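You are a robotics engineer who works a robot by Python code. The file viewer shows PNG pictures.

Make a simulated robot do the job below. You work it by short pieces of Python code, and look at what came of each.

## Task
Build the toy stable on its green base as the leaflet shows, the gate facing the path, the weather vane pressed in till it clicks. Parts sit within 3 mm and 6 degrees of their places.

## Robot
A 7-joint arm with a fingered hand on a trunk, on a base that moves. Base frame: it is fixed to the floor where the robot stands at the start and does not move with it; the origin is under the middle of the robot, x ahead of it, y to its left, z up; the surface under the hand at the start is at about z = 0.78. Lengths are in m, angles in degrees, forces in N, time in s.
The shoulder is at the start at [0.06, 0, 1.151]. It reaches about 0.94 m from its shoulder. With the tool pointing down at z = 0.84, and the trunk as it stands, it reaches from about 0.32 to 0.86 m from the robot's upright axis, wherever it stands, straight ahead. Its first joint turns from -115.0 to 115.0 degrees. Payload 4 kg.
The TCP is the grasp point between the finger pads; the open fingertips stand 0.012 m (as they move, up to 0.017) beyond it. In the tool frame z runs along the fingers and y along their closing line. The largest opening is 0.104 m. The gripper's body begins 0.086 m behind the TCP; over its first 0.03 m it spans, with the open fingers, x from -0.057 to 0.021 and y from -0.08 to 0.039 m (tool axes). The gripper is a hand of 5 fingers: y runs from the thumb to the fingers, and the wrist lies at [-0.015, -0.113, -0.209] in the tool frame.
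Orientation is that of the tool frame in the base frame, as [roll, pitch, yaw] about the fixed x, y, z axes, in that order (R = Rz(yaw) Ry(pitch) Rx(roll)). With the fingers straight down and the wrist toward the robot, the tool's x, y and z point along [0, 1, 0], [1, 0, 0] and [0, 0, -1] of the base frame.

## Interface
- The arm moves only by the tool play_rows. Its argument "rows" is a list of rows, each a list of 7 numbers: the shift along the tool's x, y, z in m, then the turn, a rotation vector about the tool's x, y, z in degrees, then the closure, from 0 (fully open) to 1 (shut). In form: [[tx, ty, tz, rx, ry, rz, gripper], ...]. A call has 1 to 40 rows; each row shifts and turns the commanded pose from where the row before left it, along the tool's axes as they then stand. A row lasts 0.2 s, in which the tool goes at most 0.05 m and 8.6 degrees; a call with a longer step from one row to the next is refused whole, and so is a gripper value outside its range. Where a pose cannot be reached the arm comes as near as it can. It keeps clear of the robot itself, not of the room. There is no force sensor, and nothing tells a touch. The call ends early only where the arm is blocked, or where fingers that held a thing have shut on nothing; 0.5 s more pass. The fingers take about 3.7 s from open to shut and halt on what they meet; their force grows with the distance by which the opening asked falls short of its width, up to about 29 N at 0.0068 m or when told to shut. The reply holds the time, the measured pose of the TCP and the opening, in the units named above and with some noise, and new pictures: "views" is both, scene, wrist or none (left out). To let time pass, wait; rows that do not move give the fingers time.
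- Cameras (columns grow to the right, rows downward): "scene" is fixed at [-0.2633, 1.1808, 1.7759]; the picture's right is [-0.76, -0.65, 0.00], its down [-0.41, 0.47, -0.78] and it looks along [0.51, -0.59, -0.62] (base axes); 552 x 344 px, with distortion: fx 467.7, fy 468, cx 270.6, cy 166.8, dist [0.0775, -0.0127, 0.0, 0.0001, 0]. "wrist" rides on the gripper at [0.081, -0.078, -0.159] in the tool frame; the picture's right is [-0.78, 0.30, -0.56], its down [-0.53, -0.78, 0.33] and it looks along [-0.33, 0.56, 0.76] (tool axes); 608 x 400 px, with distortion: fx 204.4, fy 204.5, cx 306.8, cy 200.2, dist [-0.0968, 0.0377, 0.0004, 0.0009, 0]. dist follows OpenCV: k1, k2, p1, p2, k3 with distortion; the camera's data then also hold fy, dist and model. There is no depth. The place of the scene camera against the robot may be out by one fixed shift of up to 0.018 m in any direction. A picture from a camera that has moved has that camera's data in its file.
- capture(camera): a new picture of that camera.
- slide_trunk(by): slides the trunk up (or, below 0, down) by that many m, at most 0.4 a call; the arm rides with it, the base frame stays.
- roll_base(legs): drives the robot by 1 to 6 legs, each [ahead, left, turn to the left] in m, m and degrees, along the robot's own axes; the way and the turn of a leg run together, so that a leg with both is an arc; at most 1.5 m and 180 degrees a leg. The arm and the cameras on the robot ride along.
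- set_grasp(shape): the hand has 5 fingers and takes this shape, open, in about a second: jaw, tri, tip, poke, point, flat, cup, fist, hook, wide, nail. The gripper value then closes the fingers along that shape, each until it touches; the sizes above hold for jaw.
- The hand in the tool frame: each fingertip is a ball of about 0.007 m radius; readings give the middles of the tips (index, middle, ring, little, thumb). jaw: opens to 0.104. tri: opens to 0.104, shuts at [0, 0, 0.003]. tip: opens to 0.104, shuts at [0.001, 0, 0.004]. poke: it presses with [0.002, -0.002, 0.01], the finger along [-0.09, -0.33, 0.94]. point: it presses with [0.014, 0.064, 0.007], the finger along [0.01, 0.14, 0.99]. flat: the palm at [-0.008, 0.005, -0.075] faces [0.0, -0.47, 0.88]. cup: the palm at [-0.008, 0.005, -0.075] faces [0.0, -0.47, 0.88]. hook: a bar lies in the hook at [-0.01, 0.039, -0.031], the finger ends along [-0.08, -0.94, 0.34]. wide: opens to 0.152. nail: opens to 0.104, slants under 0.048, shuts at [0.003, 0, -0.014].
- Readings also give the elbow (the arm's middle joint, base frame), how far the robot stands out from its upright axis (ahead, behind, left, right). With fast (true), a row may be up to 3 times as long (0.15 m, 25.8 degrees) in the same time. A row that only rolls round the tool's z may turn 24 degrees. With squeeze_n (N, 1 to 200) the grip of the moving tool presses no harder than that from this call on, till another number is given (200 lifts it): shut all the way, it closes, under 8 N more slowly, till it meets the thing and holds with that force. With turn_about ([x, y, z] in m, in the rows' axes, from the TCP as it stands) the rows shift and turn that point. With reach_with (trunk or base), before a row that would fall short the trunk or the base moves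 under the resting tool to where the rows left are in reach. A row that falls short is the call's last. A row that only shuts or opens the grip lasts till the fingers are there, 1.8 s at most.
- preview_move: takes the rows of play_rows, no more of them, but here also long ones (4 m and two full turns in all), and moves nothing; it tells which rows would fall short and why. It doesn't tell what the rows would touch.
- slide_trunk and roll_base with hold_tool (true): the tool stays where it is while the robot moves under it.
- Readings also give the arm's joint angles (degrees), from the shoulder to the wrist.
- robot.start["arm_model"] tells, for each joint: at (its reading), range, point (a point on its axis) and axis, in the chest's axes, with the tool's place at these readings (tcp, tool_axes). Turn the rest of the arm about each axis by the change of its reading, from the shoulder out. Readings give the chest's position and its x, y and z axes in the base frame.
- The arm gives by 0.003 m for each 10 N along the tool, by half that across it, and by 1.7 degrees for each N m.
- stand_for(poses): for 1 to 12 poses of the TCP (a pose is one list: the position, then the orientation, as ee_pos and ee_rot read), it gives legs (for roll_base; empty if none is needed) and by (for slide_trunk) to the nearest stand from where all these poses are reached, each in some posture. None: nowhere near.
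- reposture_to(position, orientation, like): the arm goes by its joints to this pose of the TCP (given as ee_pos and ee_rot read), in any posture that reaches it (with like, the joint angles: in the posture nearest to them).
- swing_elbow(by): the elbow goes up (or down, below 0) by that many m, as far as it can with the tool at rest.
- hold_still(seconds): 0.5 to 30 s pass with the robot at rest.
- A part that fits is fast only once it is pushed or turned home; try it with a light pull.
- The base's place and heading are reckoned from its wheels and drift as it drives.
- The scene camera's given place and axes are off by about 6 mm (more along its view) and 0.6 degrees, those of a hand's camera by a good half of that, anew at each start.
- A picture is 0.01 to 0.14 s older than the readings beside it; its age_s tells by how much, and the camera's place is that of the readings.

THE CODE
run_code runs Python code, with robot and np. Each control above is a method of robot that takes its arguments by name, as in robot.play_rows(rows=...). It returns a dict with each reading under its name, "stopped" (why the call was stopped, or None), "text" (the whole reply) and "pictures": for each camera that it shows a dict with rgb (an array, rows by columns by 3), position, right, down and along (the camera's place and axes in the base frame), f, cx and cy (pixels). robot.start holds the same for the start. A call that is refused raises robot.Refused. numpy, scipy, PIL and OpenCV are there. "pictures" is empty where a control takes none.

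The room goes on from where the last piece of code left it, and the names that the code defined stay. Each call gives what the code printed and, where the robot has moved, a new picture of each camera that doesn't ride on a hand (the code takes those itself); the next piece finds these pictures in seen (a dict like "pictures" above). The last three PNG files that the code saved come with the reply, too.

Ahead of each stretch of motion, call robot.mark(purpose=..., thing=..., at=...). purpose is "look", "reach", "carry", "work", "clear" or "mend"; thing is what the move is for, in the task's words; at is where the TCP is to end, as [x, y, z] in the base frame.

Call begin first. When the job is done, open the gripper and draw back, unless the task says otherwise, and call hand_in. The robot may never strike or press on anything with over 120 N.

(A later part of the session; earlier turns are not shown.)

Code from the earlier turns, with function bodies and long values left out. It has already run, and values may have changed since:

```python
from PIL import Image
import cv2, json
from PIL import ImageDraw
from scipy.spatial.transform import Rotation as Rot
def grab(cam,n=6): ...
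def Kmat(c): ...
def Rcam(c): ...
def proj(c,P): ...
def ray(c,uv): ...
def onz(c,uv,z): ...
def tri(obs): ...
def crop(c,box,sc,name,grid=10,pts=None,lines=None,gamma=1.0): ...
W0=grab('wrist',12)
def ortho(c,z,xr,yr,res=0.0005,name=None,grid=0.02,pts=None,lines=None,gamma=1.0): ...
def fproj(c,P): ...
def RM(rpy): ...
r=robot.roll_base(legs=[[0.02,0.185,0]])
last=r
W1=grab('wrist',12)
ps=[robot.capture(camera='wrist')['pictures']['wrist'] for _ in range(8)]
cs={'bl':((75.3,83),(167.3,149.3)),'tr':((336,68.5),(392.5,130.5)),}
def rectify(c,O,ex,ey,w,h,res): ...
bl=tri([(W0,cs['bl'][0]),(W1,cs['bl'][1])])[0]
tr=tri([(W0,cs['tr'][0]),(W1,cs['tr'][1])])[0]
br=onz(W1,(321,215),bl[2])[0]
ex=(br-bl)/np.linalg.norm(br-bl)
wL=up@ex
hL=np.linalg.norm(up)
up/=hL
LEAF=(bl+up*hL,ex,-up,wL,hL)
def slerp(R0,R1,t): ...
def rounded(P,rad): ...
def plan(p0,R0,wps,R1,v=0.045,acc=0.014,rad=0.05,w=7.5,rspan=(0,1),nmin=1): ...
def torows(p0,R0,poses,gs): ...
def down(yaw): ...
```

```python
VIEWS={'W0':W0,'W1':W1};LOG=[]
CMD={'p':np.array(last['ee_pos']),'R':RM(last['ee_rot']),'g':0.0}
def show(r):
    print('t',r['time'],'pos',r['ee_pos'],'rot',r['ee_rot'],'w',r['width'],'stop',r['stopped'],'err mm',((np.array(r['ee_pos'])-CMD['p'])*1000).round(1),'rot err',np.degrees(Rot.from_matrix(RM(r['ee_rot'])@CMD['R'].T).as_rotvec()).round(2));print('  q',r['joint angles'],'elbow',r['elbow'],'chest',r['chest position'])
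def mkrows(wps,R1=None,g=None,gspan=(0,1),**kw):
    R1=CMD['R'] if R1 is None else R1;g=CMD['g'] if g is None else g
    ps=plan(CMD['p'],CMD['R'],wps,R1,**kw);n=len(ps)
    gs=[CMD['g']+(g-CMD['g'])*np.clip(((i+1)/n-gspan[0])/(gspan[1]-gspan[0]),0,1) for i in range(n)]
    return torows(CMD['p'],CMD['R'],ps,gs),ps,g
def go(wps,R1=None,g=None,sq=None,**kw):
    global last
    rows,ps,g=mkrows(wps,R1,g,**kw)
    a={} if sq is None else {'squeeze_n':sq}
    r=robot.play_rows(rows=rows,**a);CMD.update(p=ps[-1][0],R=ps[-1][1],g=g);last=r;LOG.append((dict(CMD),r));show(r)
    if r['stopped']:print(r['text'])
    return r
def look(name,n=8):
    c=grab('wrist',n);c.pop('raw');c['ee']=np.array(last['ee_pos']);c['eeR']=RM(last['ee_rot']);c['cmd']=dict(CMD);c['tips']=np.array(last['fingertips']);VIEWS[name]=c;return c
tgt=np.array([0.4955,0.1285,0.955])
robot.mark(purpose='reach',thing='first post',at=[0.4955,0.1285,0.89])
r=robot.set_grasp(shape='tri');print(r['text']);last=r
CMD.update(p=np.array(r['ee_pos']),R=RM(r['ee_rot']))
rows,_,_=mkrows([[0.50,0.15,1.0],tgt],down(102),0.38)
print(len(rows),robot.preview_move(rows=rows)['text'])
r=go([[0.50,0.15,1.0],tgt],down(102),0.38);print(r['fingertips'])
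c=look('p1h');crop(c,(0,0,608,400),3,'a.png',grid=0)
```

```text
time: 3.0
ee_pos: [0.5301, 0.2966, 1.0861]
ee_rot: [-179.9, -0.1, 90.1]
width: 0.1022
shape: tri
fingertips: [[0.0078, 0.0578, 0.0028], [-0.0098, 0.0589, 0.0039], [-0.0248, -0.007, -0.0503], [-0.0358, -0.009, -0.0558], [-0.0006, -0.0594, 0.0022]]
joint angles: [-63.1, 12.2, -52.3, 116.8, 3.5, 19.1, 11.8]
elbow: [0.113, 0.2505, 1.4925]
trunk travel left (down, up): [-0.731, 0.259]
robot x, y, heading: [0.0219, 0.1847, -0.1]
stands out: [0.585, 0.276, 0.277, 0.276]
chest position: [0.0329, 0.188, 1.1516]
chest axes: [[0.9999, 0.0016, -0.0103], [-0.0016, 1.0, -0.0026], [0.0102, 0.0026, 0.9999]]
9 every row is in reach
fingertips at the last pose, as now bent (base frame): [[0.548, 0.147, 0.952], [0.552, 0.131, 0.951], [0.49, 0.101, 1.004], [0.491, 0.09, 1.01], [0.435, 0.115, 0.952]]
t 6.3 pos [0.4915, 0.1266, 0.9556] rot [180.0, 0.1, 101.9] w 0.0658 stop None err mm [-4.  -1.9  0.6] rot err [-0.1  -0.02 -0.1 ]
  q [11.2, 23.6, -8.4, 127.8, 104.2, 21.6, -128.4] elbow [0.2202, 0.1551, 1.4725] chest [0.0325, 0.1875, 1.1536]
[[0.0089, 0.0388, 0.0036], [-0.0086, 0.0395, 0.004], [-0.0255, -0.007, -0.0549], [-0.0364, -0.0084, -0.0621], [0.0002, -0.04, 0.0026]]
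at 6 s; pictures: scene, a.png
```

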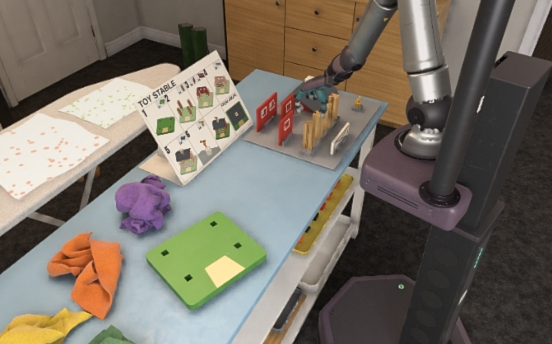

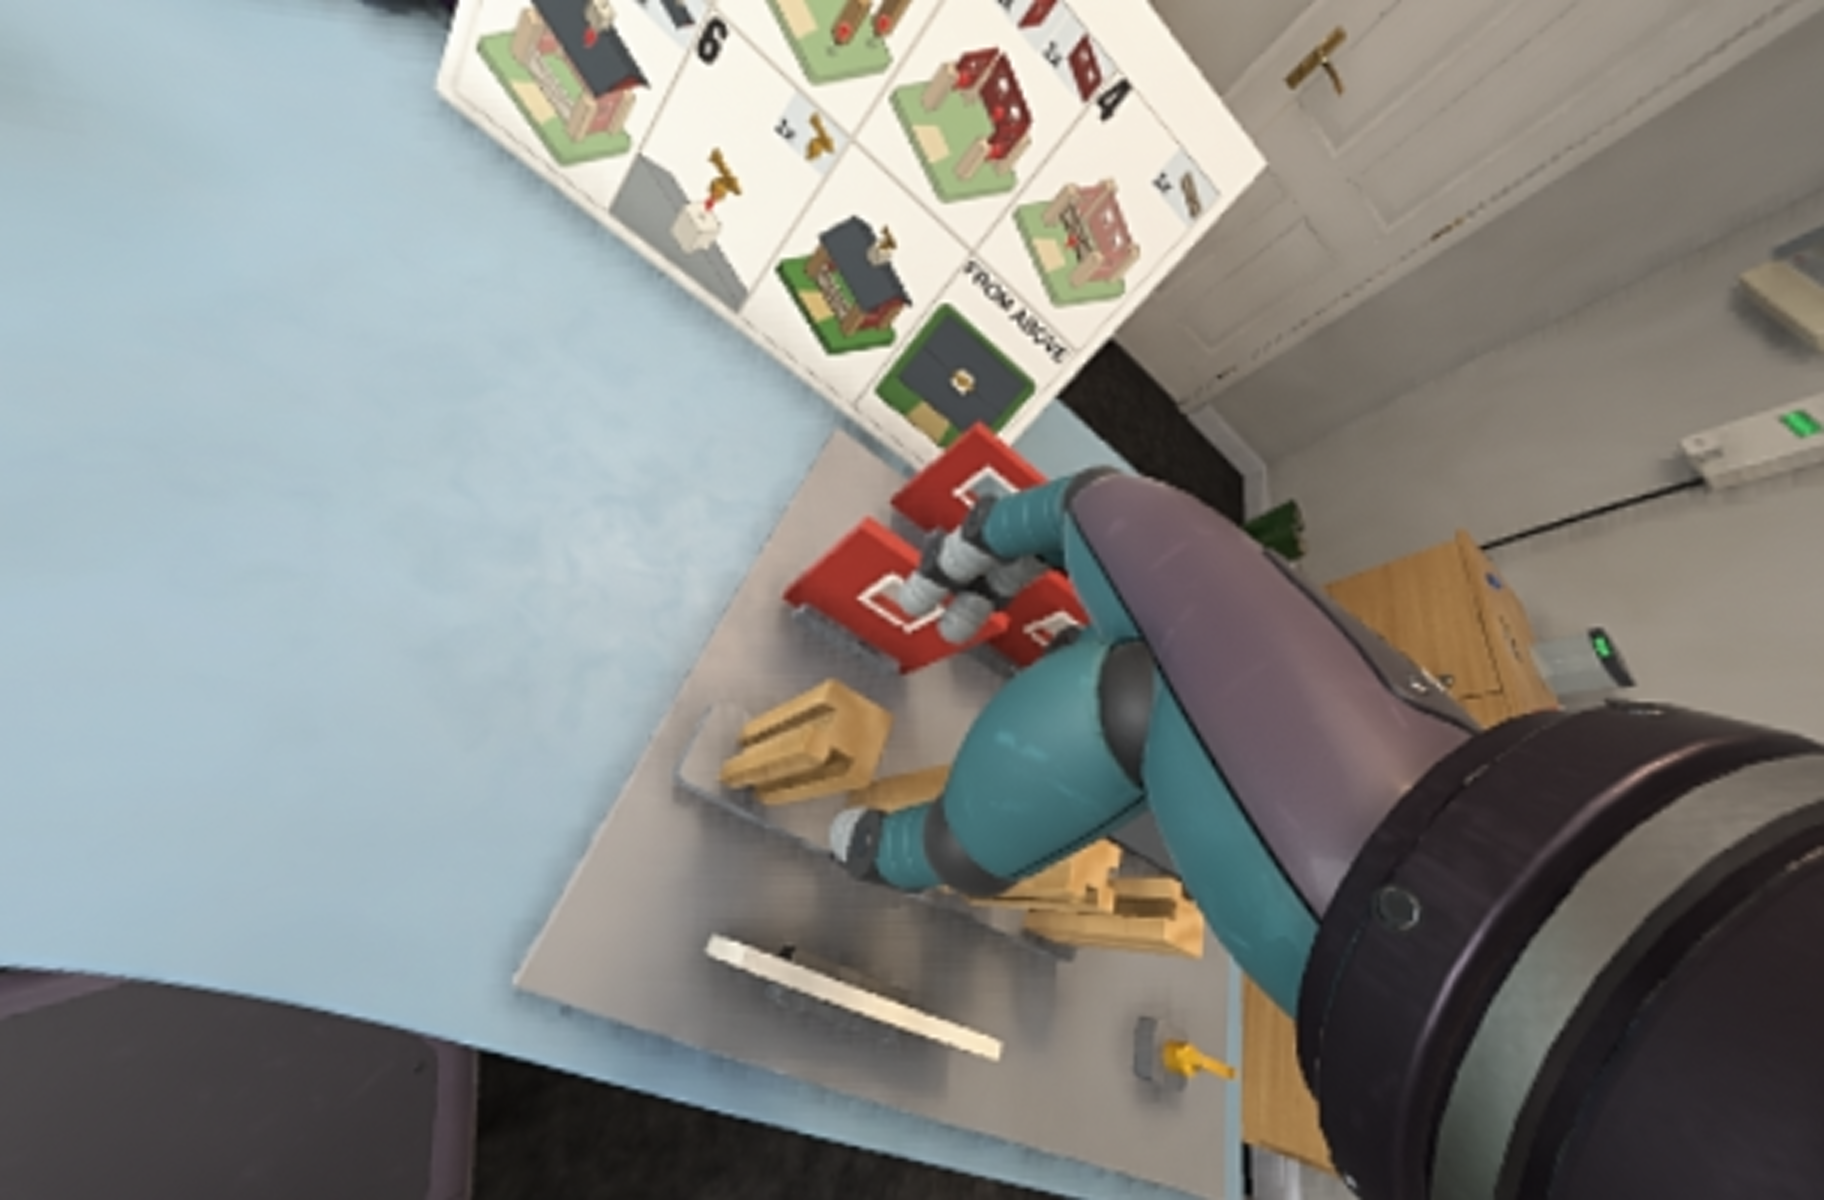

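```python
from scipy.optimize import least_squares
from scipy.ndimage import map_coordinates, spline_filter
from scipy.spatial import cKDTree
def rv(v): return Rot.from_rotvec(np.radians(v)).as_matrix()
def Rz(a): return rv([0,0,a])
PAR={'mr':np.zeros(3),'mt':np.zeros(3),'intr':np.zeros(4)}
def cam(name,P=None):
    P=PAR if P is None else P
    c=VIEWS[name];R=Rcam(c);t=c['position'];d=dict(c)
    if not name.startswith('S'):
        t=t+R.T@P['mt']*1e-3;R=rv(P['mr'])@R
        d['f']=c['f']+P['intr'][0];d['fy']=c['fy']+P['intr'][0];d['cx']=c['cx']+P['intr'][1];d['cy']=c['cy']+P['intr'][2];d['dist']=c['dist']+np.r_[P['intr'][3]*0.01,0,0,0,0]
        v=P.get('v_'+name)
    else: v=P.get('v_S')
    if v is not None: t=t+v[:3]*1e-3;R=R@rv(v[3:]).T
    d.update(position=t,right=R[0],down=R[1],along=R[2]);return d
def T6(x): return rv([x[3],x[4],0])@Rz(x[5]),np.array(x[:3])*1e-3   # mm, deg
def prism(poly,z0,z1,top=True,bot=True):
    E=[];n=len(poly)
    for i in range(n):
        a,b=poly[i],poly[(i+1)%n]
        if top:E.append([[*a,z1],[*b,z1]])
        if bot:E.append([[*a,z0],[*b,z0]])
        E.append([[*a,z0],[*a,z1]])
    return E
def rect(hx,hy,cx=0,cy=0): return [(cx+hx,cy+hy),(cx-hx,cy+hy),(cx-hx,cy-hy),(cx+hx,cy-hy)]
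def loop(pts): return [[pts[i],pts[(i+1)%len(pts)]] for i in range(len(pts))]
def g_post(P,k,peg=False):   # origin top centre; grooves on +x,+y turned by k*90
    w,gw,gd,H=P['postdim'];h=w/2;g=gw/2;i=h-gd
    poly=[(h,-h),(h,-g),(i,-g),(i,g),(h,g),(h,h),(g,h),(g,i),(-g,i),(-g,h),(-h,h),(-h,-h)]
    E=prism(poly,-H,0)
    B=[([-h,-h,-H],[i,i,0]),([-h,-h,-H],[h,-g,0]),([-h,-h,-H],[-g,h,0]),([g,g,-H],[h,h,0])]
    if peg:
        pw,pl=P['pegdim'];E+=prism(rect(pw/2,pw/2),-H-pl,-H,top=False);B.append(([-pw/2,-pw/2,-H-pl],[pw/2,pw/2,-H]))
    Rk=Rz(90*k);E=np.array(E,float)@Rk.T;B=np.sort(np.array(B,float)@Rk.T,axis=1)
    return E*1e-3,B*1e-3
OBJ={}   # name -> (geometry fn, pose fn(P,view))
def addobj(name,gfn,x=None,posefn=None):
    if x is not None:PAR[name]=np.array(x,float)
    OBJ[name]=(gfn,posefn or (lambda P,v,name=name:T6(P[name])))
def wedges(o,P,v):
    E,B=OBJ[o][0](P);R,t=OBJ[o][1](P,v);return E@R.T+t
def occluded(pts,C,objs,P,v):
    occ=np.zeros(len(pts),bool)
    for o in objs:
        E,B=OBJ[o][0](P);R,t=OBJ[o][1](P,v);p=(pts-t)@R;d=(C-t)@R-p;d[np.abs(d)<1e-9]=1e-9
        for lo,hi in B:
            t1=(lo+5e-5-p)/d;t2=(hi-5e-5-p)/d;a=np.minimum(t1,t2).max(1);b=np.maximum(t1,t2).min(1);occ|=(b>a)&(b>0)&(a<1)
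    return occ
def handmask(v):
    c=VIEWS[v]
    if 'mask' in c:return c['mask']
    m=np.zeros(c['rgb'].shape[:2],np.uint8)
    if not v.startswith('S'):
        cv2.fillPoly(m,[np.array([(323,164),(355,157),(368,153),(395,163),(440,192),(490,235),(540,230),(607,245),(607,399),(435,399),(430,338),(395,305),(381,268),(335,299),(300,298),(281,293),(276,270),(312,264),(320,238),(340,218),(364,211),(355,192),(330,192)],np.int32)],1)
        if 'tips' in c:
            Rt=c['eeR'];tp=c['tips']@Rt.T+c['ee'];uv=fproj(c,tp).round().astype(int)
            for i,b in((0,(335,175)),(1,(345,190)),(4,(300,283))):
                cv2.line(m,tuple(map(int,uv[i])),b,1,20 if i<4 else 24)
        else:
            cv2.fillPoly(m,[np.array([(305,180),(330,163),(370,212),(330,210),(307,192)],np.int32),np.array([(266,295),(305,260),(320,300),(280,317),(266,315)],np.int32)],1)
        m=cv2.dilate(m,np.ones((3,3),np.uint8))
    c['mask']=m;return m
def samples(v,objs,rng=2.0,step=1.5,thr=6,occ=(),sep=2.2):
    c=cam(v);out=[];allp=[]
    if 'coef' not in VIEWS[v]:VIEWS[v]['coef']=[spline_filter(c['rgb'][...,k]) for k in range(3)]
    co=VIEWS[v]['coef'];m=handmask(v);hh,ww=m.shape
    O=[];EI=[];TT=[];PT=[];DD=[]
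    for oi,o in enumerate(list(objs)+list(occ)):
        for ei,(a,b) in enumerate(wedges(o,PAR,v)):
            if min((a-c['position'])@c['along'],(b-c['position'])@c['along'])<0.01:n=100
            else:
                uv=fproj(c,[a,b]);L=np.linalg.norm(uv[1]-uv[0])
                if L<3.5:continue
                n=int(min(L/step,100))
            for t in (np.arange(n)+.5)/n:O.append(oi);EI.append(ei);TT.append(t);PT.append(a+(b-a)*t);DD.append((b-a)/np.linalg.norm(b-a))
    if not O:return None
    O,EI,TT,PT,DD=map(np.array,(O,EI,TT,PT,DD))
    uv=fproj(c,PT);dd=PT-c['position']
    ok=~occluded(PT,c['position'],list(objs)+list(occ),PAR,v)&(uv[:,0]>4)&(uv[:,0]<ww-5)&(uv[:,1]>4)&(uv[:,1]<hh-5)&(dd@c['along']>0.3*np.linalg.norm(dd,axis=1))
    O,EI,TT,PT,DD,uv=[x[ok] for x in(O,EI,TT,PT,DD,uv)]
    if not len(O):return None
    ok=(m[uv[:,1].round().astype(int),uv[:,0].round().astype(int)]==0);vis=uv[ok]
    ok&=O<len(objs)
    key=O*1000+EI
    for i,nb in enumerate(cKDTree(uv).query_ball_point(uv,sep)):
        if (key[nb]!=key[i]).any():ok[i]=False
    O,EI,TT,PT,DD,uv=[x[ok] for x in(O,EI,TT,PT,DD,uv)]
    if not len(O):return None
    tg=fproj(c,PT+DD*1e-4)-uv;tg/=np.linalg.norm(tg,axis=1)[:,None];nr=np.c_[-tg[:,1],tg[:,0]]
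    s=np.arange(-rng-.5,rng+.51,0.1)
    G=uv[:,None,None]+nr[:,None,None]*s[None,:,None,None]+tg[:,None,None]*np.array([-.7,0,.7])[None,None,:,None]
    pr=np.stack([map_coordinates(k,[G[...,1],G[...,0]],prefilter=False,mode='nearest').mean(2) for k in co],-1)
    g=np.linalg.norm(pr[:,10:]-pr[:,:-10],axis=2);ss=s[5:-5]
    pk=np.zeros_like(g);pk[:,1:-1]=g[:,1:-1]*((g[:,1:-1]>=g[:,:-2])&(g[:,1:-1]>=g[:,2:]))
    j=(pk*np.exp(-0.5*(ss/rng)**2)).argmax(1);gm=pk[np.arange(len(j)),j];ok=gm>thr
    return dict(v=v,objs=list(objs),O=O[ok],EI=EI[ok],TT=TT[ok],n=nr[ok],m=(uv+nr*ss[j][:,None])[ok],w=np.clip(gm[ok]/30,0.3,1),vis=vis)
def eres(S,P):
    c=cam(S['v'],P);pts=np.zeros((len(S['O']),3))
    for oi,o in enumerate(S['objs']):
        k=S['O']==oi
        if k.any():E=wedges(o,P,S['v'])[S['EI'][k]];pts[k]=E[:,0]+(E[:,1]-E[:,0])*S['TT'][k][:,None]
    return ((fproj(c,pts)-S['m'])*S['n']).sum(1)
LS={}
def fit(obs,free,rngs=(3,2,1.2),extra=None,prior=None,quiet=False,**kw):
    # obs: {view:(objs,occluders)}; free: {param: sigmas (0 = fixed)}
    for k in free:
        if k not in PAR:PAR[k]=np.zeros(6)
    idx=[(k,i,s) for k,sg in free.items() for i,s in enumerate(sg) if s>0]
    mean=np.array([(prior[k][i] if prior and k in prior else 0 if (k.startswith('v_') or k in('mr','mt','intr')) else PAR[k][i]) for k,i,s in idx]);sig=np.array([s for _,_,s in idx])
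    def unpack(x):
        P=dict(PAR)
        for k in free:P[k]=PAR[k].copy()
        for (k,i,_),val in zip(idx,x):P[k][i]=val
        return P
    for rng in rngs:
        SS=[S for S in (samples(v,o[0],rng,occ=o[1],**kw) for v,o in obs.items()) if S is not None and len(S['O'])]
        x=np.array([PAR[k][i] for k,i,_ in idx])
        for it in range(3):
            P=unpack(x);r0=[eres(S,P) for S in SS];W=[S['w']/0.6/np.sqrt(1+(r/(0.3*rng))**2) for S,r in zip(SS,r0)]
            e0=extra(P) if extra else np.zeros(0)
            J=[]
            for j,(k,i,_) in enumerate(idx):
                x2=x.copy();x2[j]+=1e-3;P2=unpack(x2)
                col=[((eres(S,P2)-r)*w if not(k.startswith('v_') and k!='v_'+S['v'] and not(k=='v_S' and S['v'].startswith('S'))) else 0*r) for S,r,w in zip(SS,r0,W)]
                J.append(np.concatenate(col+[(extra(P2)-e0) if extra else e0])/1e-3)
            J=np.vstack([np.array(J).T,np.diag(1/sig)]);r=np.concatenate([a*w for a,w in zip(r0,W)]+[e0,(x-mean)/sig])
            x=x-np.linalg.lstsq(J,r,rcond=None)[0]
        PAR.update(unpack(x))
    sd=np.sqrt(np.diag(np.linalg.inv(J.T@J)))
    for S in SS:LS[S['v']]=S
    if not quiet:
        print(' | '.join('%s n%d mad%.2f'%(S['v'],len(S['O']),np.median(np.abs(eres(S,PAR)))) for S in SS))
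        for k in free:print(' ',k,PAR[k].round(2),'sd',np.array([s for (kk,_,_),s in zip(idx,sd) if kk==k]).round(2))
def overlay(v,objs,name,box=None,sc=None,gamma=1.0,pad=12):
    c=cam(v);pts=[]
    for o in objs:
        for a,b in wedges(o,PAR,v):
            n=max(3,int(np.linalg.norm(b-a)/(0.002 if v.startswith('S') else 0.001)));pts.append(a+(b-a)*np.linspace(0,1,n)[:,None])
    pts=np.vstack(pts);pts=pts[~occluded(pts,c['position'],objs,PAR,v)];dd=pts-c['position'];pts=pts[dd@c['along']>0.3*np.linalg.norm(dd,axis=1)];uv=fproj(c,pts);hh,ww=c['rgb'].shape[:2]
    if box is None:box=(int(max(0,uv[:,0].min()-pad)),int(max(0,uv[:,1].min()-pad)),int(min(ww,uv[:,0].max()+pad)),int(min(hh,uv[:,1].max()+pad)))
    sc=sc or max(2,int(1000/max(box[2]-box[0],box[3]-box[1])))
    im=crop(c,box,sc,name,grid=10 if sc>5 else 20,gamma=gamma);d=ImageDraw.Draw(im)
    for u,w in uv:X,Y=(u-box[0]+.5)*sc,(w-box[1]+.5)*sc;d.rectangle([X-.5,Y-.5,X+.5,Y+.5],fill=(255,0,255))
    im.save(name);return im
PAR['postdim']=np.array([30,10,6,100.]);PAR['pegdim']=np.array([14,14.])
KK={1:1,2:3,3:2,4:0}
for i in range(1,5):
    p=np.array([496,127.])+(i-1)*68*np.array([np.sin(np.radians(12)),-np.cos(np.radians(12))])
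    addobj('t%d'%i,lambda P,k=KK[i]:g_post(P,k),[*p,908,0,0,12])
overlay('p1h',['t1','t2','t3','t4'],'a.png',sc=8)
```

```text
at 6 s; pictures: a.png
```

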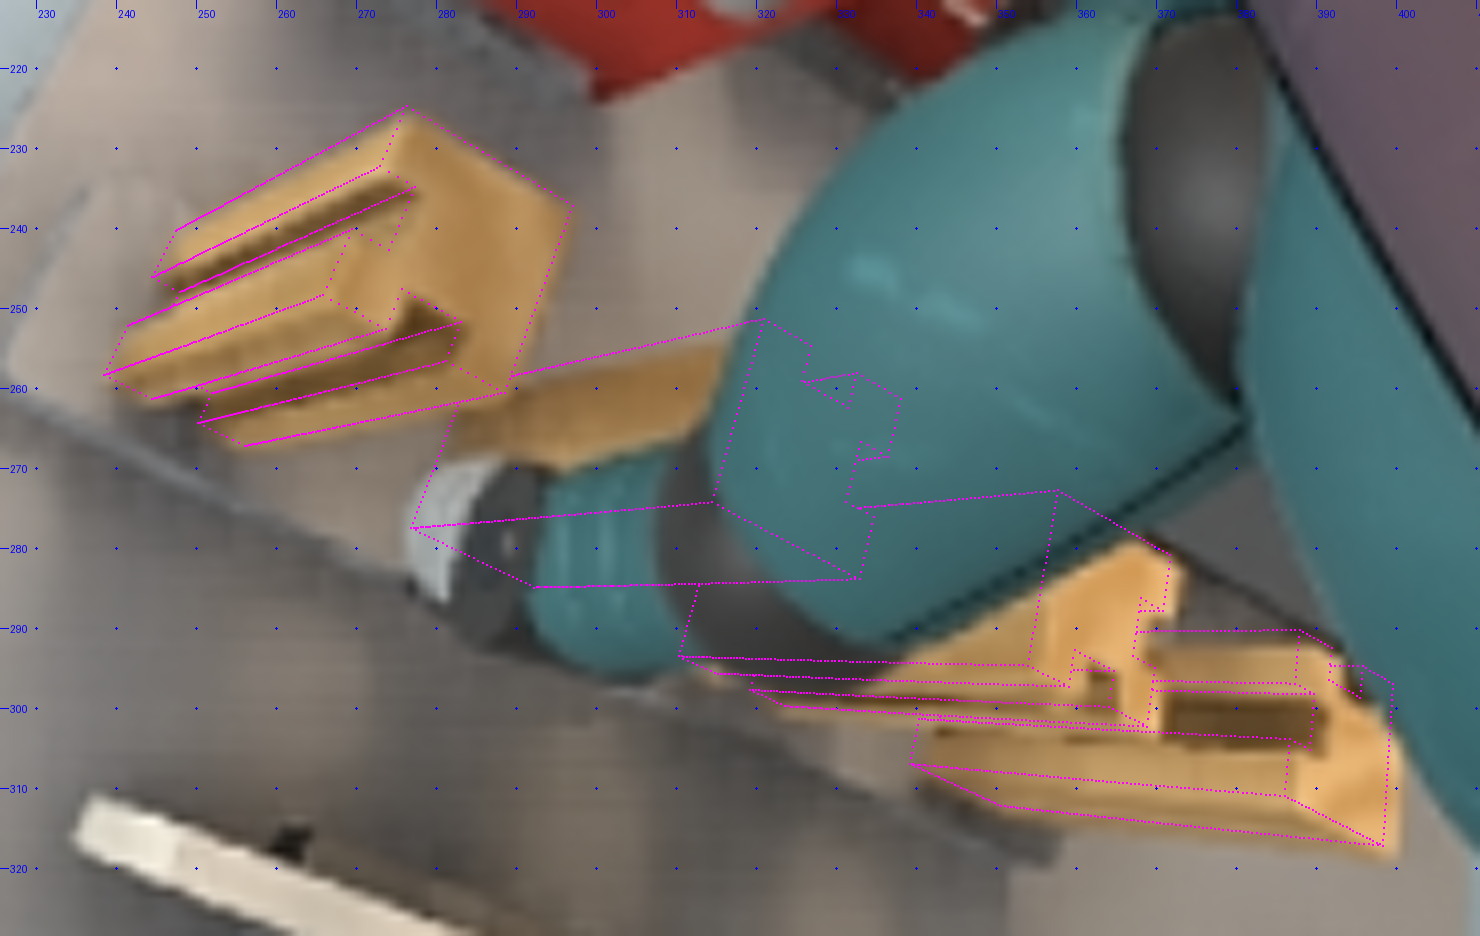

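```python
def g_box(hx,hy,H): return np.array(prism(rect(hx,hy),-H,0),float)*1e-3,np.array([[[-hx,-hy,-H],[hx,hy,0]]],float)*1e-3
def g_flat(hx,hy): return np.array(loop([(*p,0) for p in rect(hx,hy)]),float)*1e-3,np.zeros((0,2,3))
def g_wall(P,kind):
    t,L,H=P[kind];return g_box(t/2,L/2,H)
PAR['traydim']=np.array([357,478.]);PAR['side']=np.array([8,89,95.]);PAR['back']=np.array([8,139,95.]);PAR['gate']=np.array([8,139,50.]);PAR['leafdim']=np.array([297,420.])
u=np.array([np.cos(np.radians(12)),np.sin(np.radians(12)),0]);vv=np.array([-u[1],u[0],0])
tc=(np.array([369,150.3,792.7])+[718.3,224.8,792.8])/2-239*vv
addobj('tray',lambda P:g_flat(*(P['traydim']/2)),[*tc,0,0,12])
for nm,kind,a,b,z in(('twA','side',(230,201.5),(275.5,218.5),.888),('twB','side',(287.5,199.5),(322,214),.888),('tg','gate',(217,314.3),(290,323),.8426)):
    A,B=onz(W0,[a,b],z);print(nm,A,B,np.linalg.norm(A-B));addobj(nm,lambda P,kind=kind:g_wall(P,kind),[*(A+B)*500,0,0,12])
A=onz(W0,(262,162.5),.888)[0];addobj('twC',lambda P:g_wall(P,'back'),[*(A*1000-69.5*vv),0,0,12])
lc=(bl+tr)*500
addobj('leaf',lambda P:g_flat(*(P['leafdim']/2)),[*lc,*(-61.6*vv[:2]),11.8])
TR=['t1','t2','t3','t4','twA','twB','twC','tg','tray','leaf']
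overlay('W0',TR,'a.png',box=(150,140,380,355),sc=6);overlay('p1h',TR,'b.png',box=(150,120,420,400),sc=5)
```

```text
twA [0.5914 0.1731 0.888 ] [0.6103 0.0816 0.888 ] 0.09345993371590676
twB [0.6637 0.0749 0.888 ] [ 0.683  -0.0168  0.888 ] 0.09369093968006693
tg [0.4206 0.0927 0.8426] [ 0.4506 -0.0484  0.8426] 0.14427136976042929
at 6 s; pictures: a.png, b.png
```

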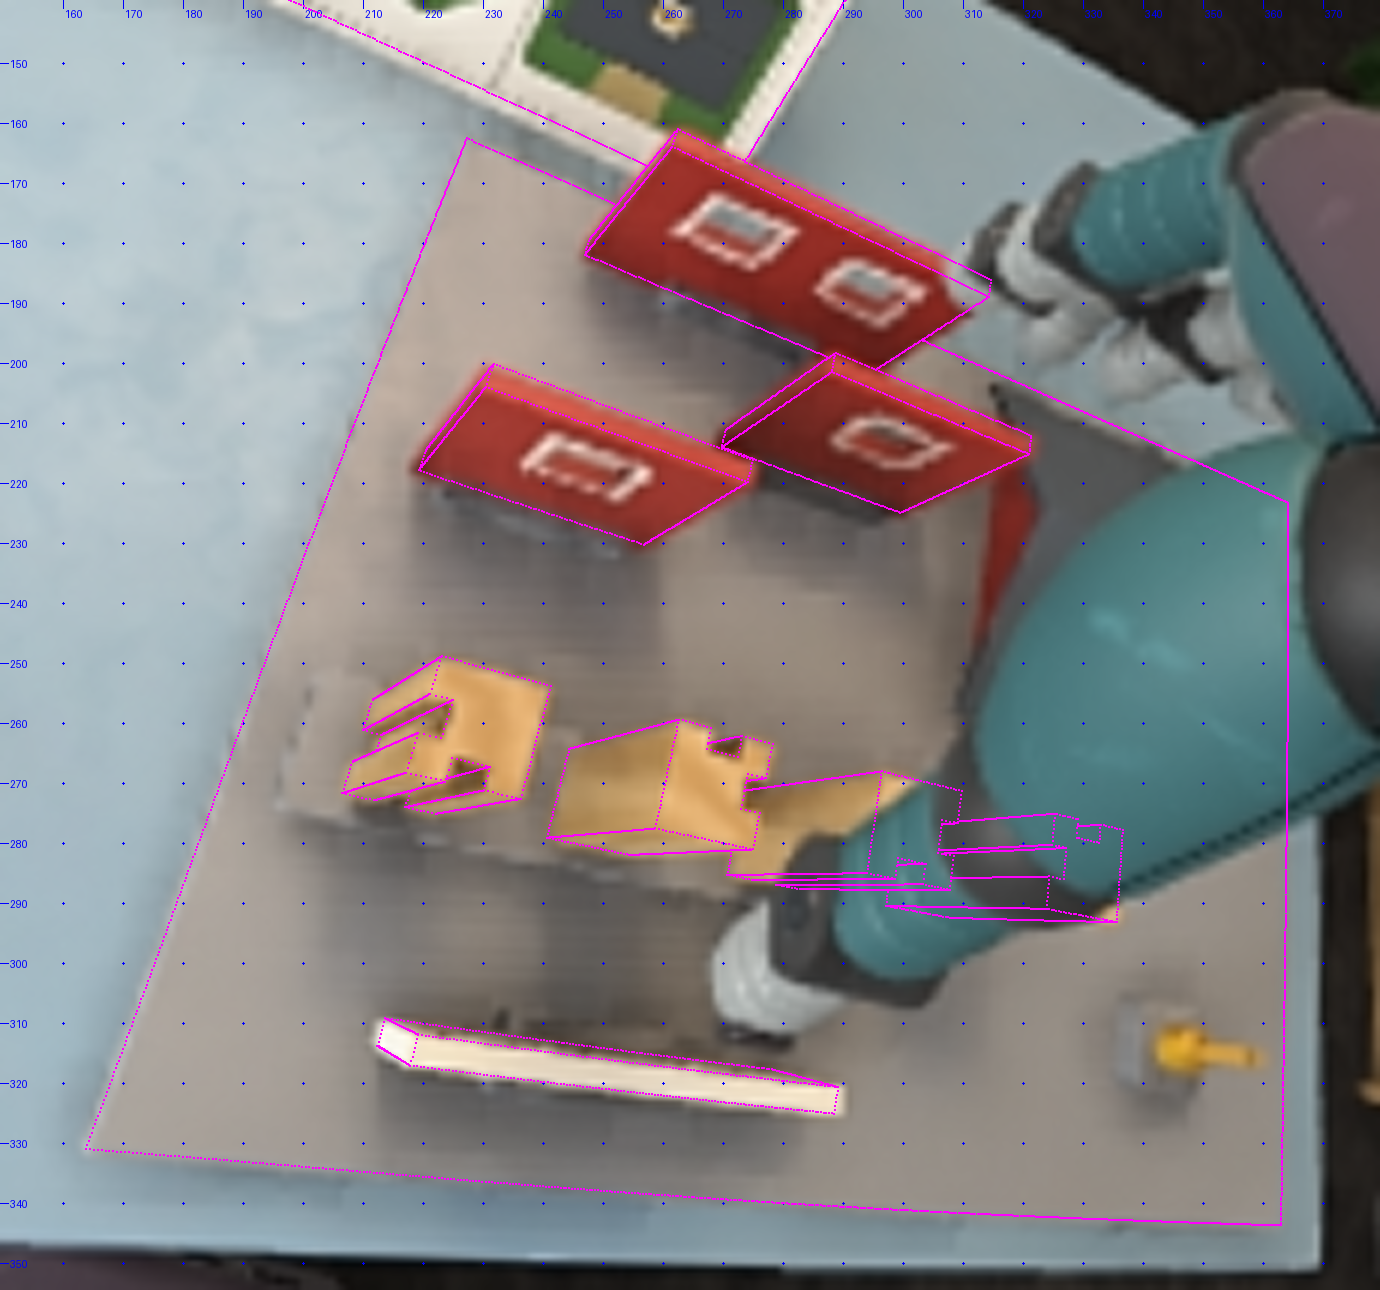

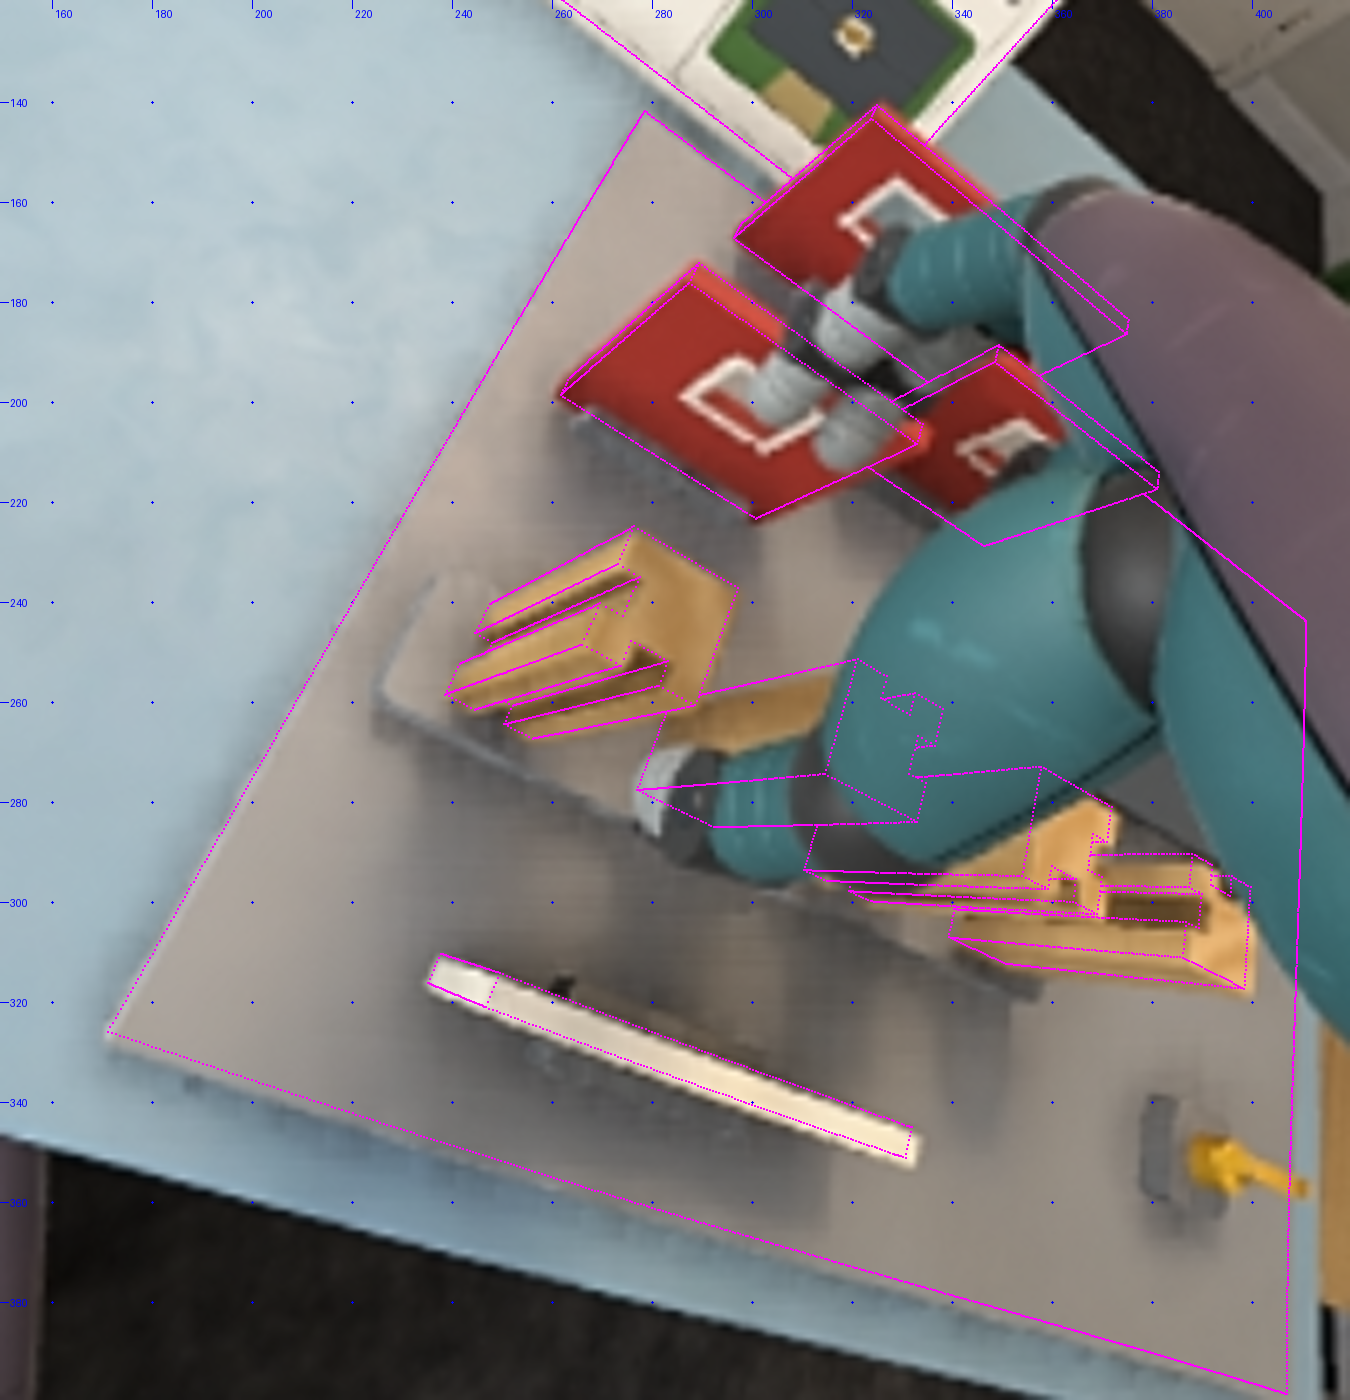

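```python
import time
TR=['t1','t2','t3','t4','twA','twB','twC','tg','tray']
VS=[.3,.3,.3,.04,.04,.04]
free={'mr':[.4]*3,'mt':[3]*3,'v_W0':[2,2,.3,.04,.04,.2],'v_W1':VS,'v_p1h':VS,'postdim':[1,1,1,5],'traydim':[5,5],'side':[1,5,5],'back':[1,5,5],'gate':[1,5,5],'tray':[5,5,5,0,0,1]}
for o in TR[:-1]:free[o]=[5,5,5,.15,.15,1.5]
t0=time.time()
fit({v:(TR,()) for v in('W0','W1','p1h')},free,rngs=(2.5,1.5,1.2,1.0));print(time.time()-t0)
overlay('p1h',TR,'a.png',box=(215,210,420,365),sc=8);overlay('W1',TR,'b.png',box=(250,290,415,380),sc=9)
c=cam('p1h');tp=c['tips']@c['eeR'].T+c['ee']
crop(c,(260,170,360,310),8,'c.png',pts=fproj(c,tp));print(7e-3*204/np.linalg.norm(tp-c['position'],axis=1))
```

```text
W0 n657 mad0.19 | W1 n494 mad0.20 | p1h n726 mad0.15
  mr [ 0.26 -0.17 -0.17] sd [0.12 0.15 0.16]
  mt [-0.17 -1.58  3.97] sd [1.58 1.64 1.76]
  v_W0 [-0.34  0.48  0.19 -0.01 -0.01 -0.13] sd [0.61 0.53 0.27 0.04 0.04 0.07]
  v_W1 [-0.18 -0.14  0.06 -0.02  0.02 -0.02] sd [0.29 0.28 0.28 0.04 0.04 0.04]
  v_p1h [ 0.19  0.17 -0.28  0.03 -0.01  0.02] sd [0.29 0.28 0.27 0.04 0.04 0.04]
  postdim [ 29.71   9.14   6.06 100.32] sd [0.17 0.31 0.29 1.7 ]
  traydim [357.84 480.81] sd [1.08 1.79]
  side [ 8.07 92.68 86.1 ] sd [0.24 1.21 0.82]
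  back [  8.1  140.75  97.25] sd [0.34 1.62 0.82]
  gate [  8.4  140.58  42.23] sd [0.13 1.23 2.03]
  tray [593.6  -48.92 791.05   0.     0.    11.55] sd [1.45 1.7  1.67 0.2 ]
  t1 [497.35 126.26 908.26  -0.02   0.05  12.13] sd [1.43 1.46 1.6  0.13 0.13 0.5 ]
  t2 [510.51  59.79 908.25  -0.03   0.03  11.73] sd [1.43 1.5  1.75 0.14 0.14 0.94]
  t3 [524.98  -6.48 907.94  -0.    -0.    11.78] sd [1.51 1.82 1.88 0.15 0.15 1.1 ]
  t4 [539.14 -76.22 906.76  -0.    -0.01  11.78] sd [1.59 1.94 1.84 0.15 0.14 0.68]
  twA [598.75 127.63 891.79  -0.    -0.01  11.59] sd [1.48 1.58 1.68 0.15 0.14 0.37]
  twB [671.29  28.51 889.58  -0.     0.01  11.79] sd [2.36 1.96 3.28 0.15 0.15 0.54]
  twC [719.17  90.46 890.35  -0.     0.01  11.13] sd [1.55 1.64 1.72 0.15 0.15 0.44]
  tg [436.53  23.08 844.55  -0.02   0.03  11.5 ] sd [1.48 1.7  1.85 0.15 0.15 0.21]
2.574815511703491
[6.8692 6.6359 8.8809 8.7394 7.9125]
at 6 s; pictures: a.png, b.png, c.png
```

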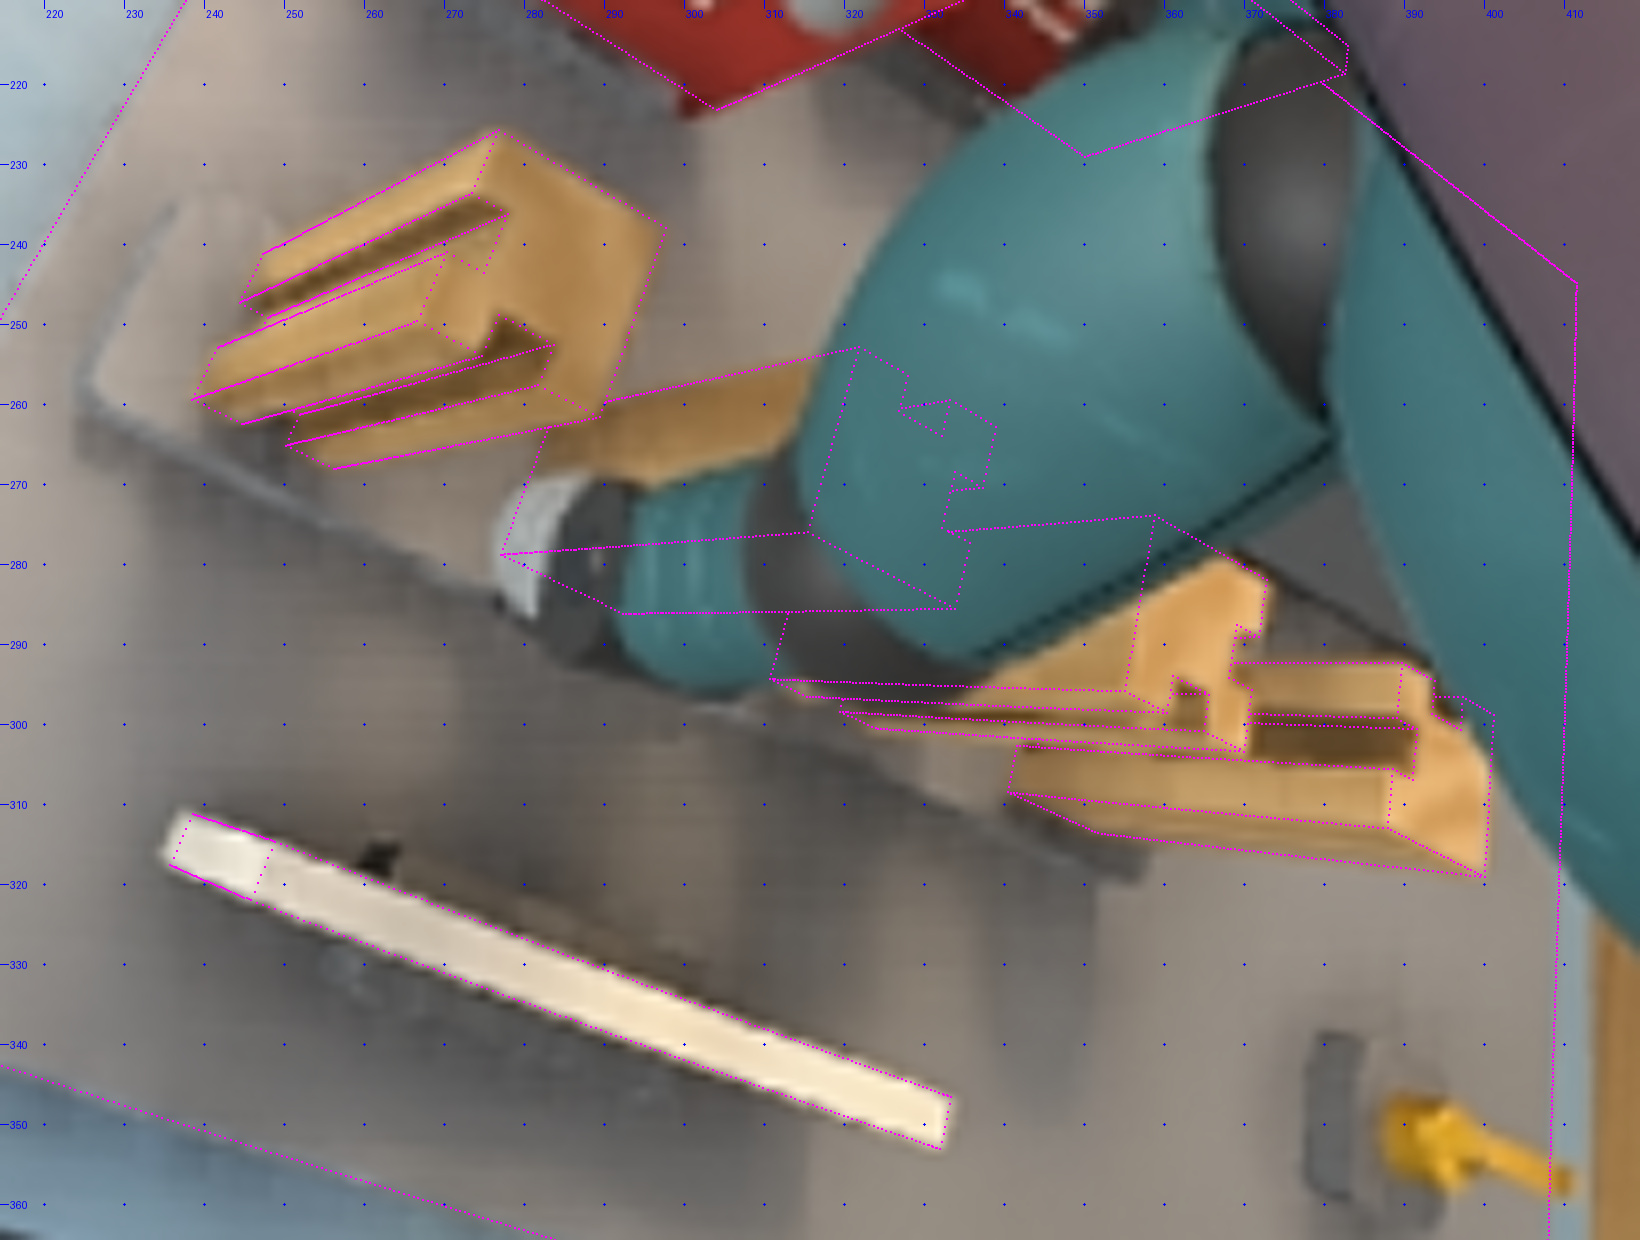

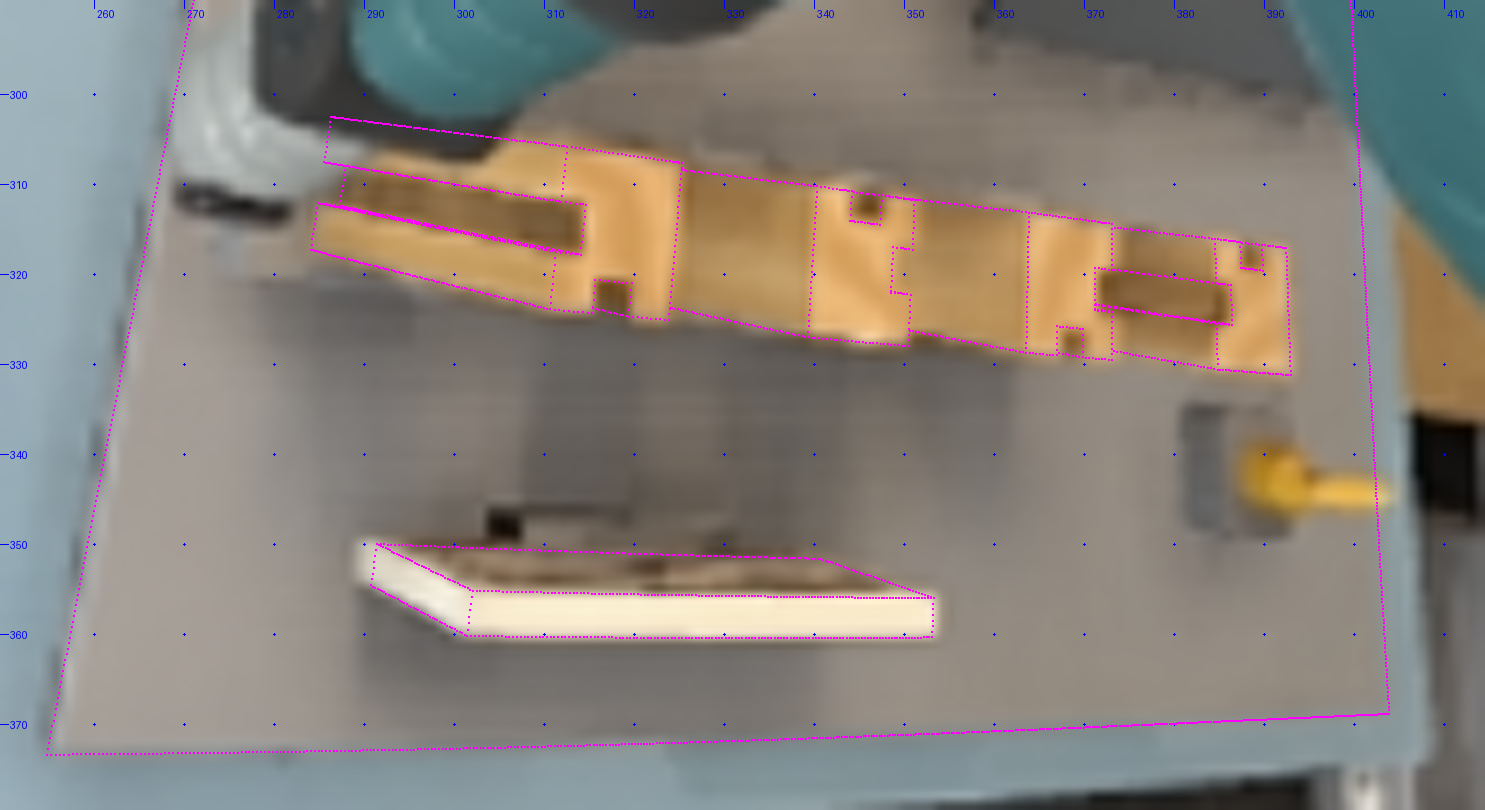

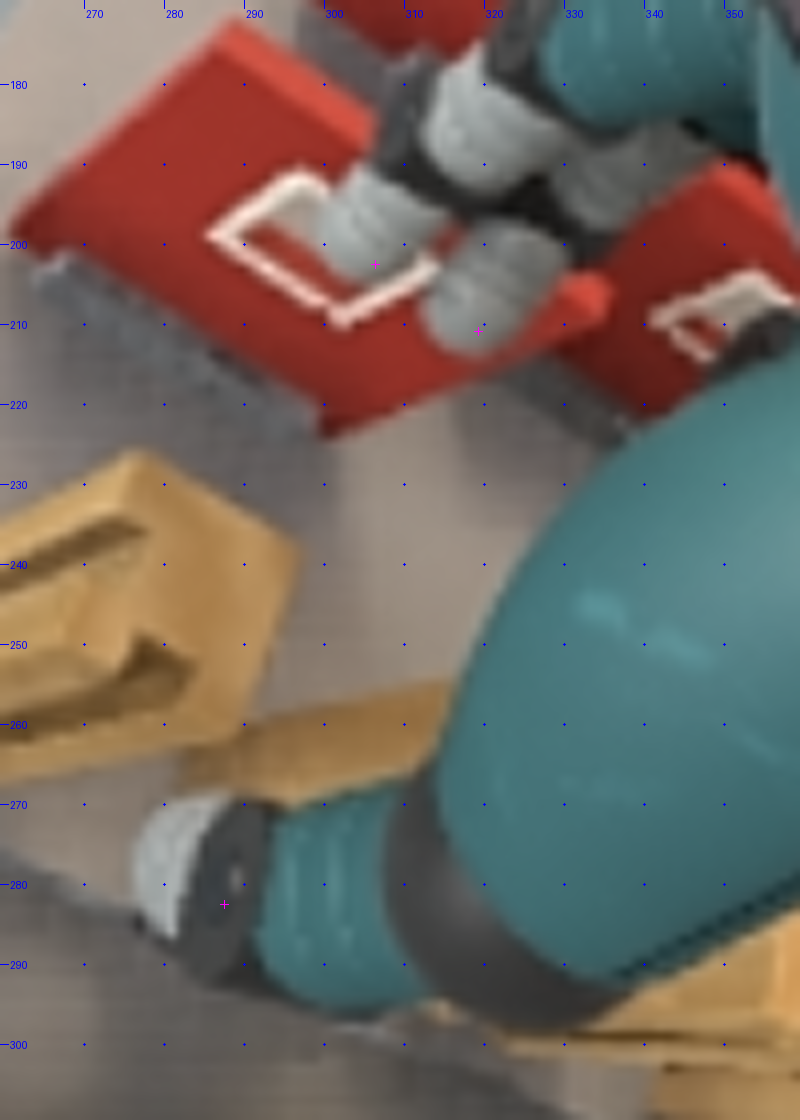

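```python
def tipcirc(c,tips,R,p,r=0.007):
    L=[]
    for t in tips@R.T+p:
        d=t-c['position'];d/=np.linalg.norm(d);a=np.cross(d,[0,0,1]);a/=np.linalg.norm(a);b=np.cross(d,a)
        L.append(fproj(c,[t+r*(a*np.cos(q)+b*np.sin(q)) for q in np.linspace(0,2*np.pi,30)]))
    return L
c=VIEWS['p1h'];crop(c,(265,175,345,305),10,'a.png',lines=tipcirc(c,c['tips'],c['eeR'],c['ee']));print(fproj(c,c['tips']@c['eeR'].T+c['ee']))
st=robot.start;crop(W0,(260,160,375,320),8,'b.png',lines=tipcirc(W0,np.array(st['fingertips']),RM(st['ee_rot']),np.array(st['ee_pos'])))
print(c['eeR'].T@(c['position']-c['ee']))
```

```text
[[306.5669 201.5833]
 [319.2494 209.8955]
 [366.7396 247.365 ]
 [383.4333 253.8797]
 [287.7831 279.3976]]
[ 0.0806 -0.0781 -0.1582]
at 6 s; pictures: a.png, b.png
```

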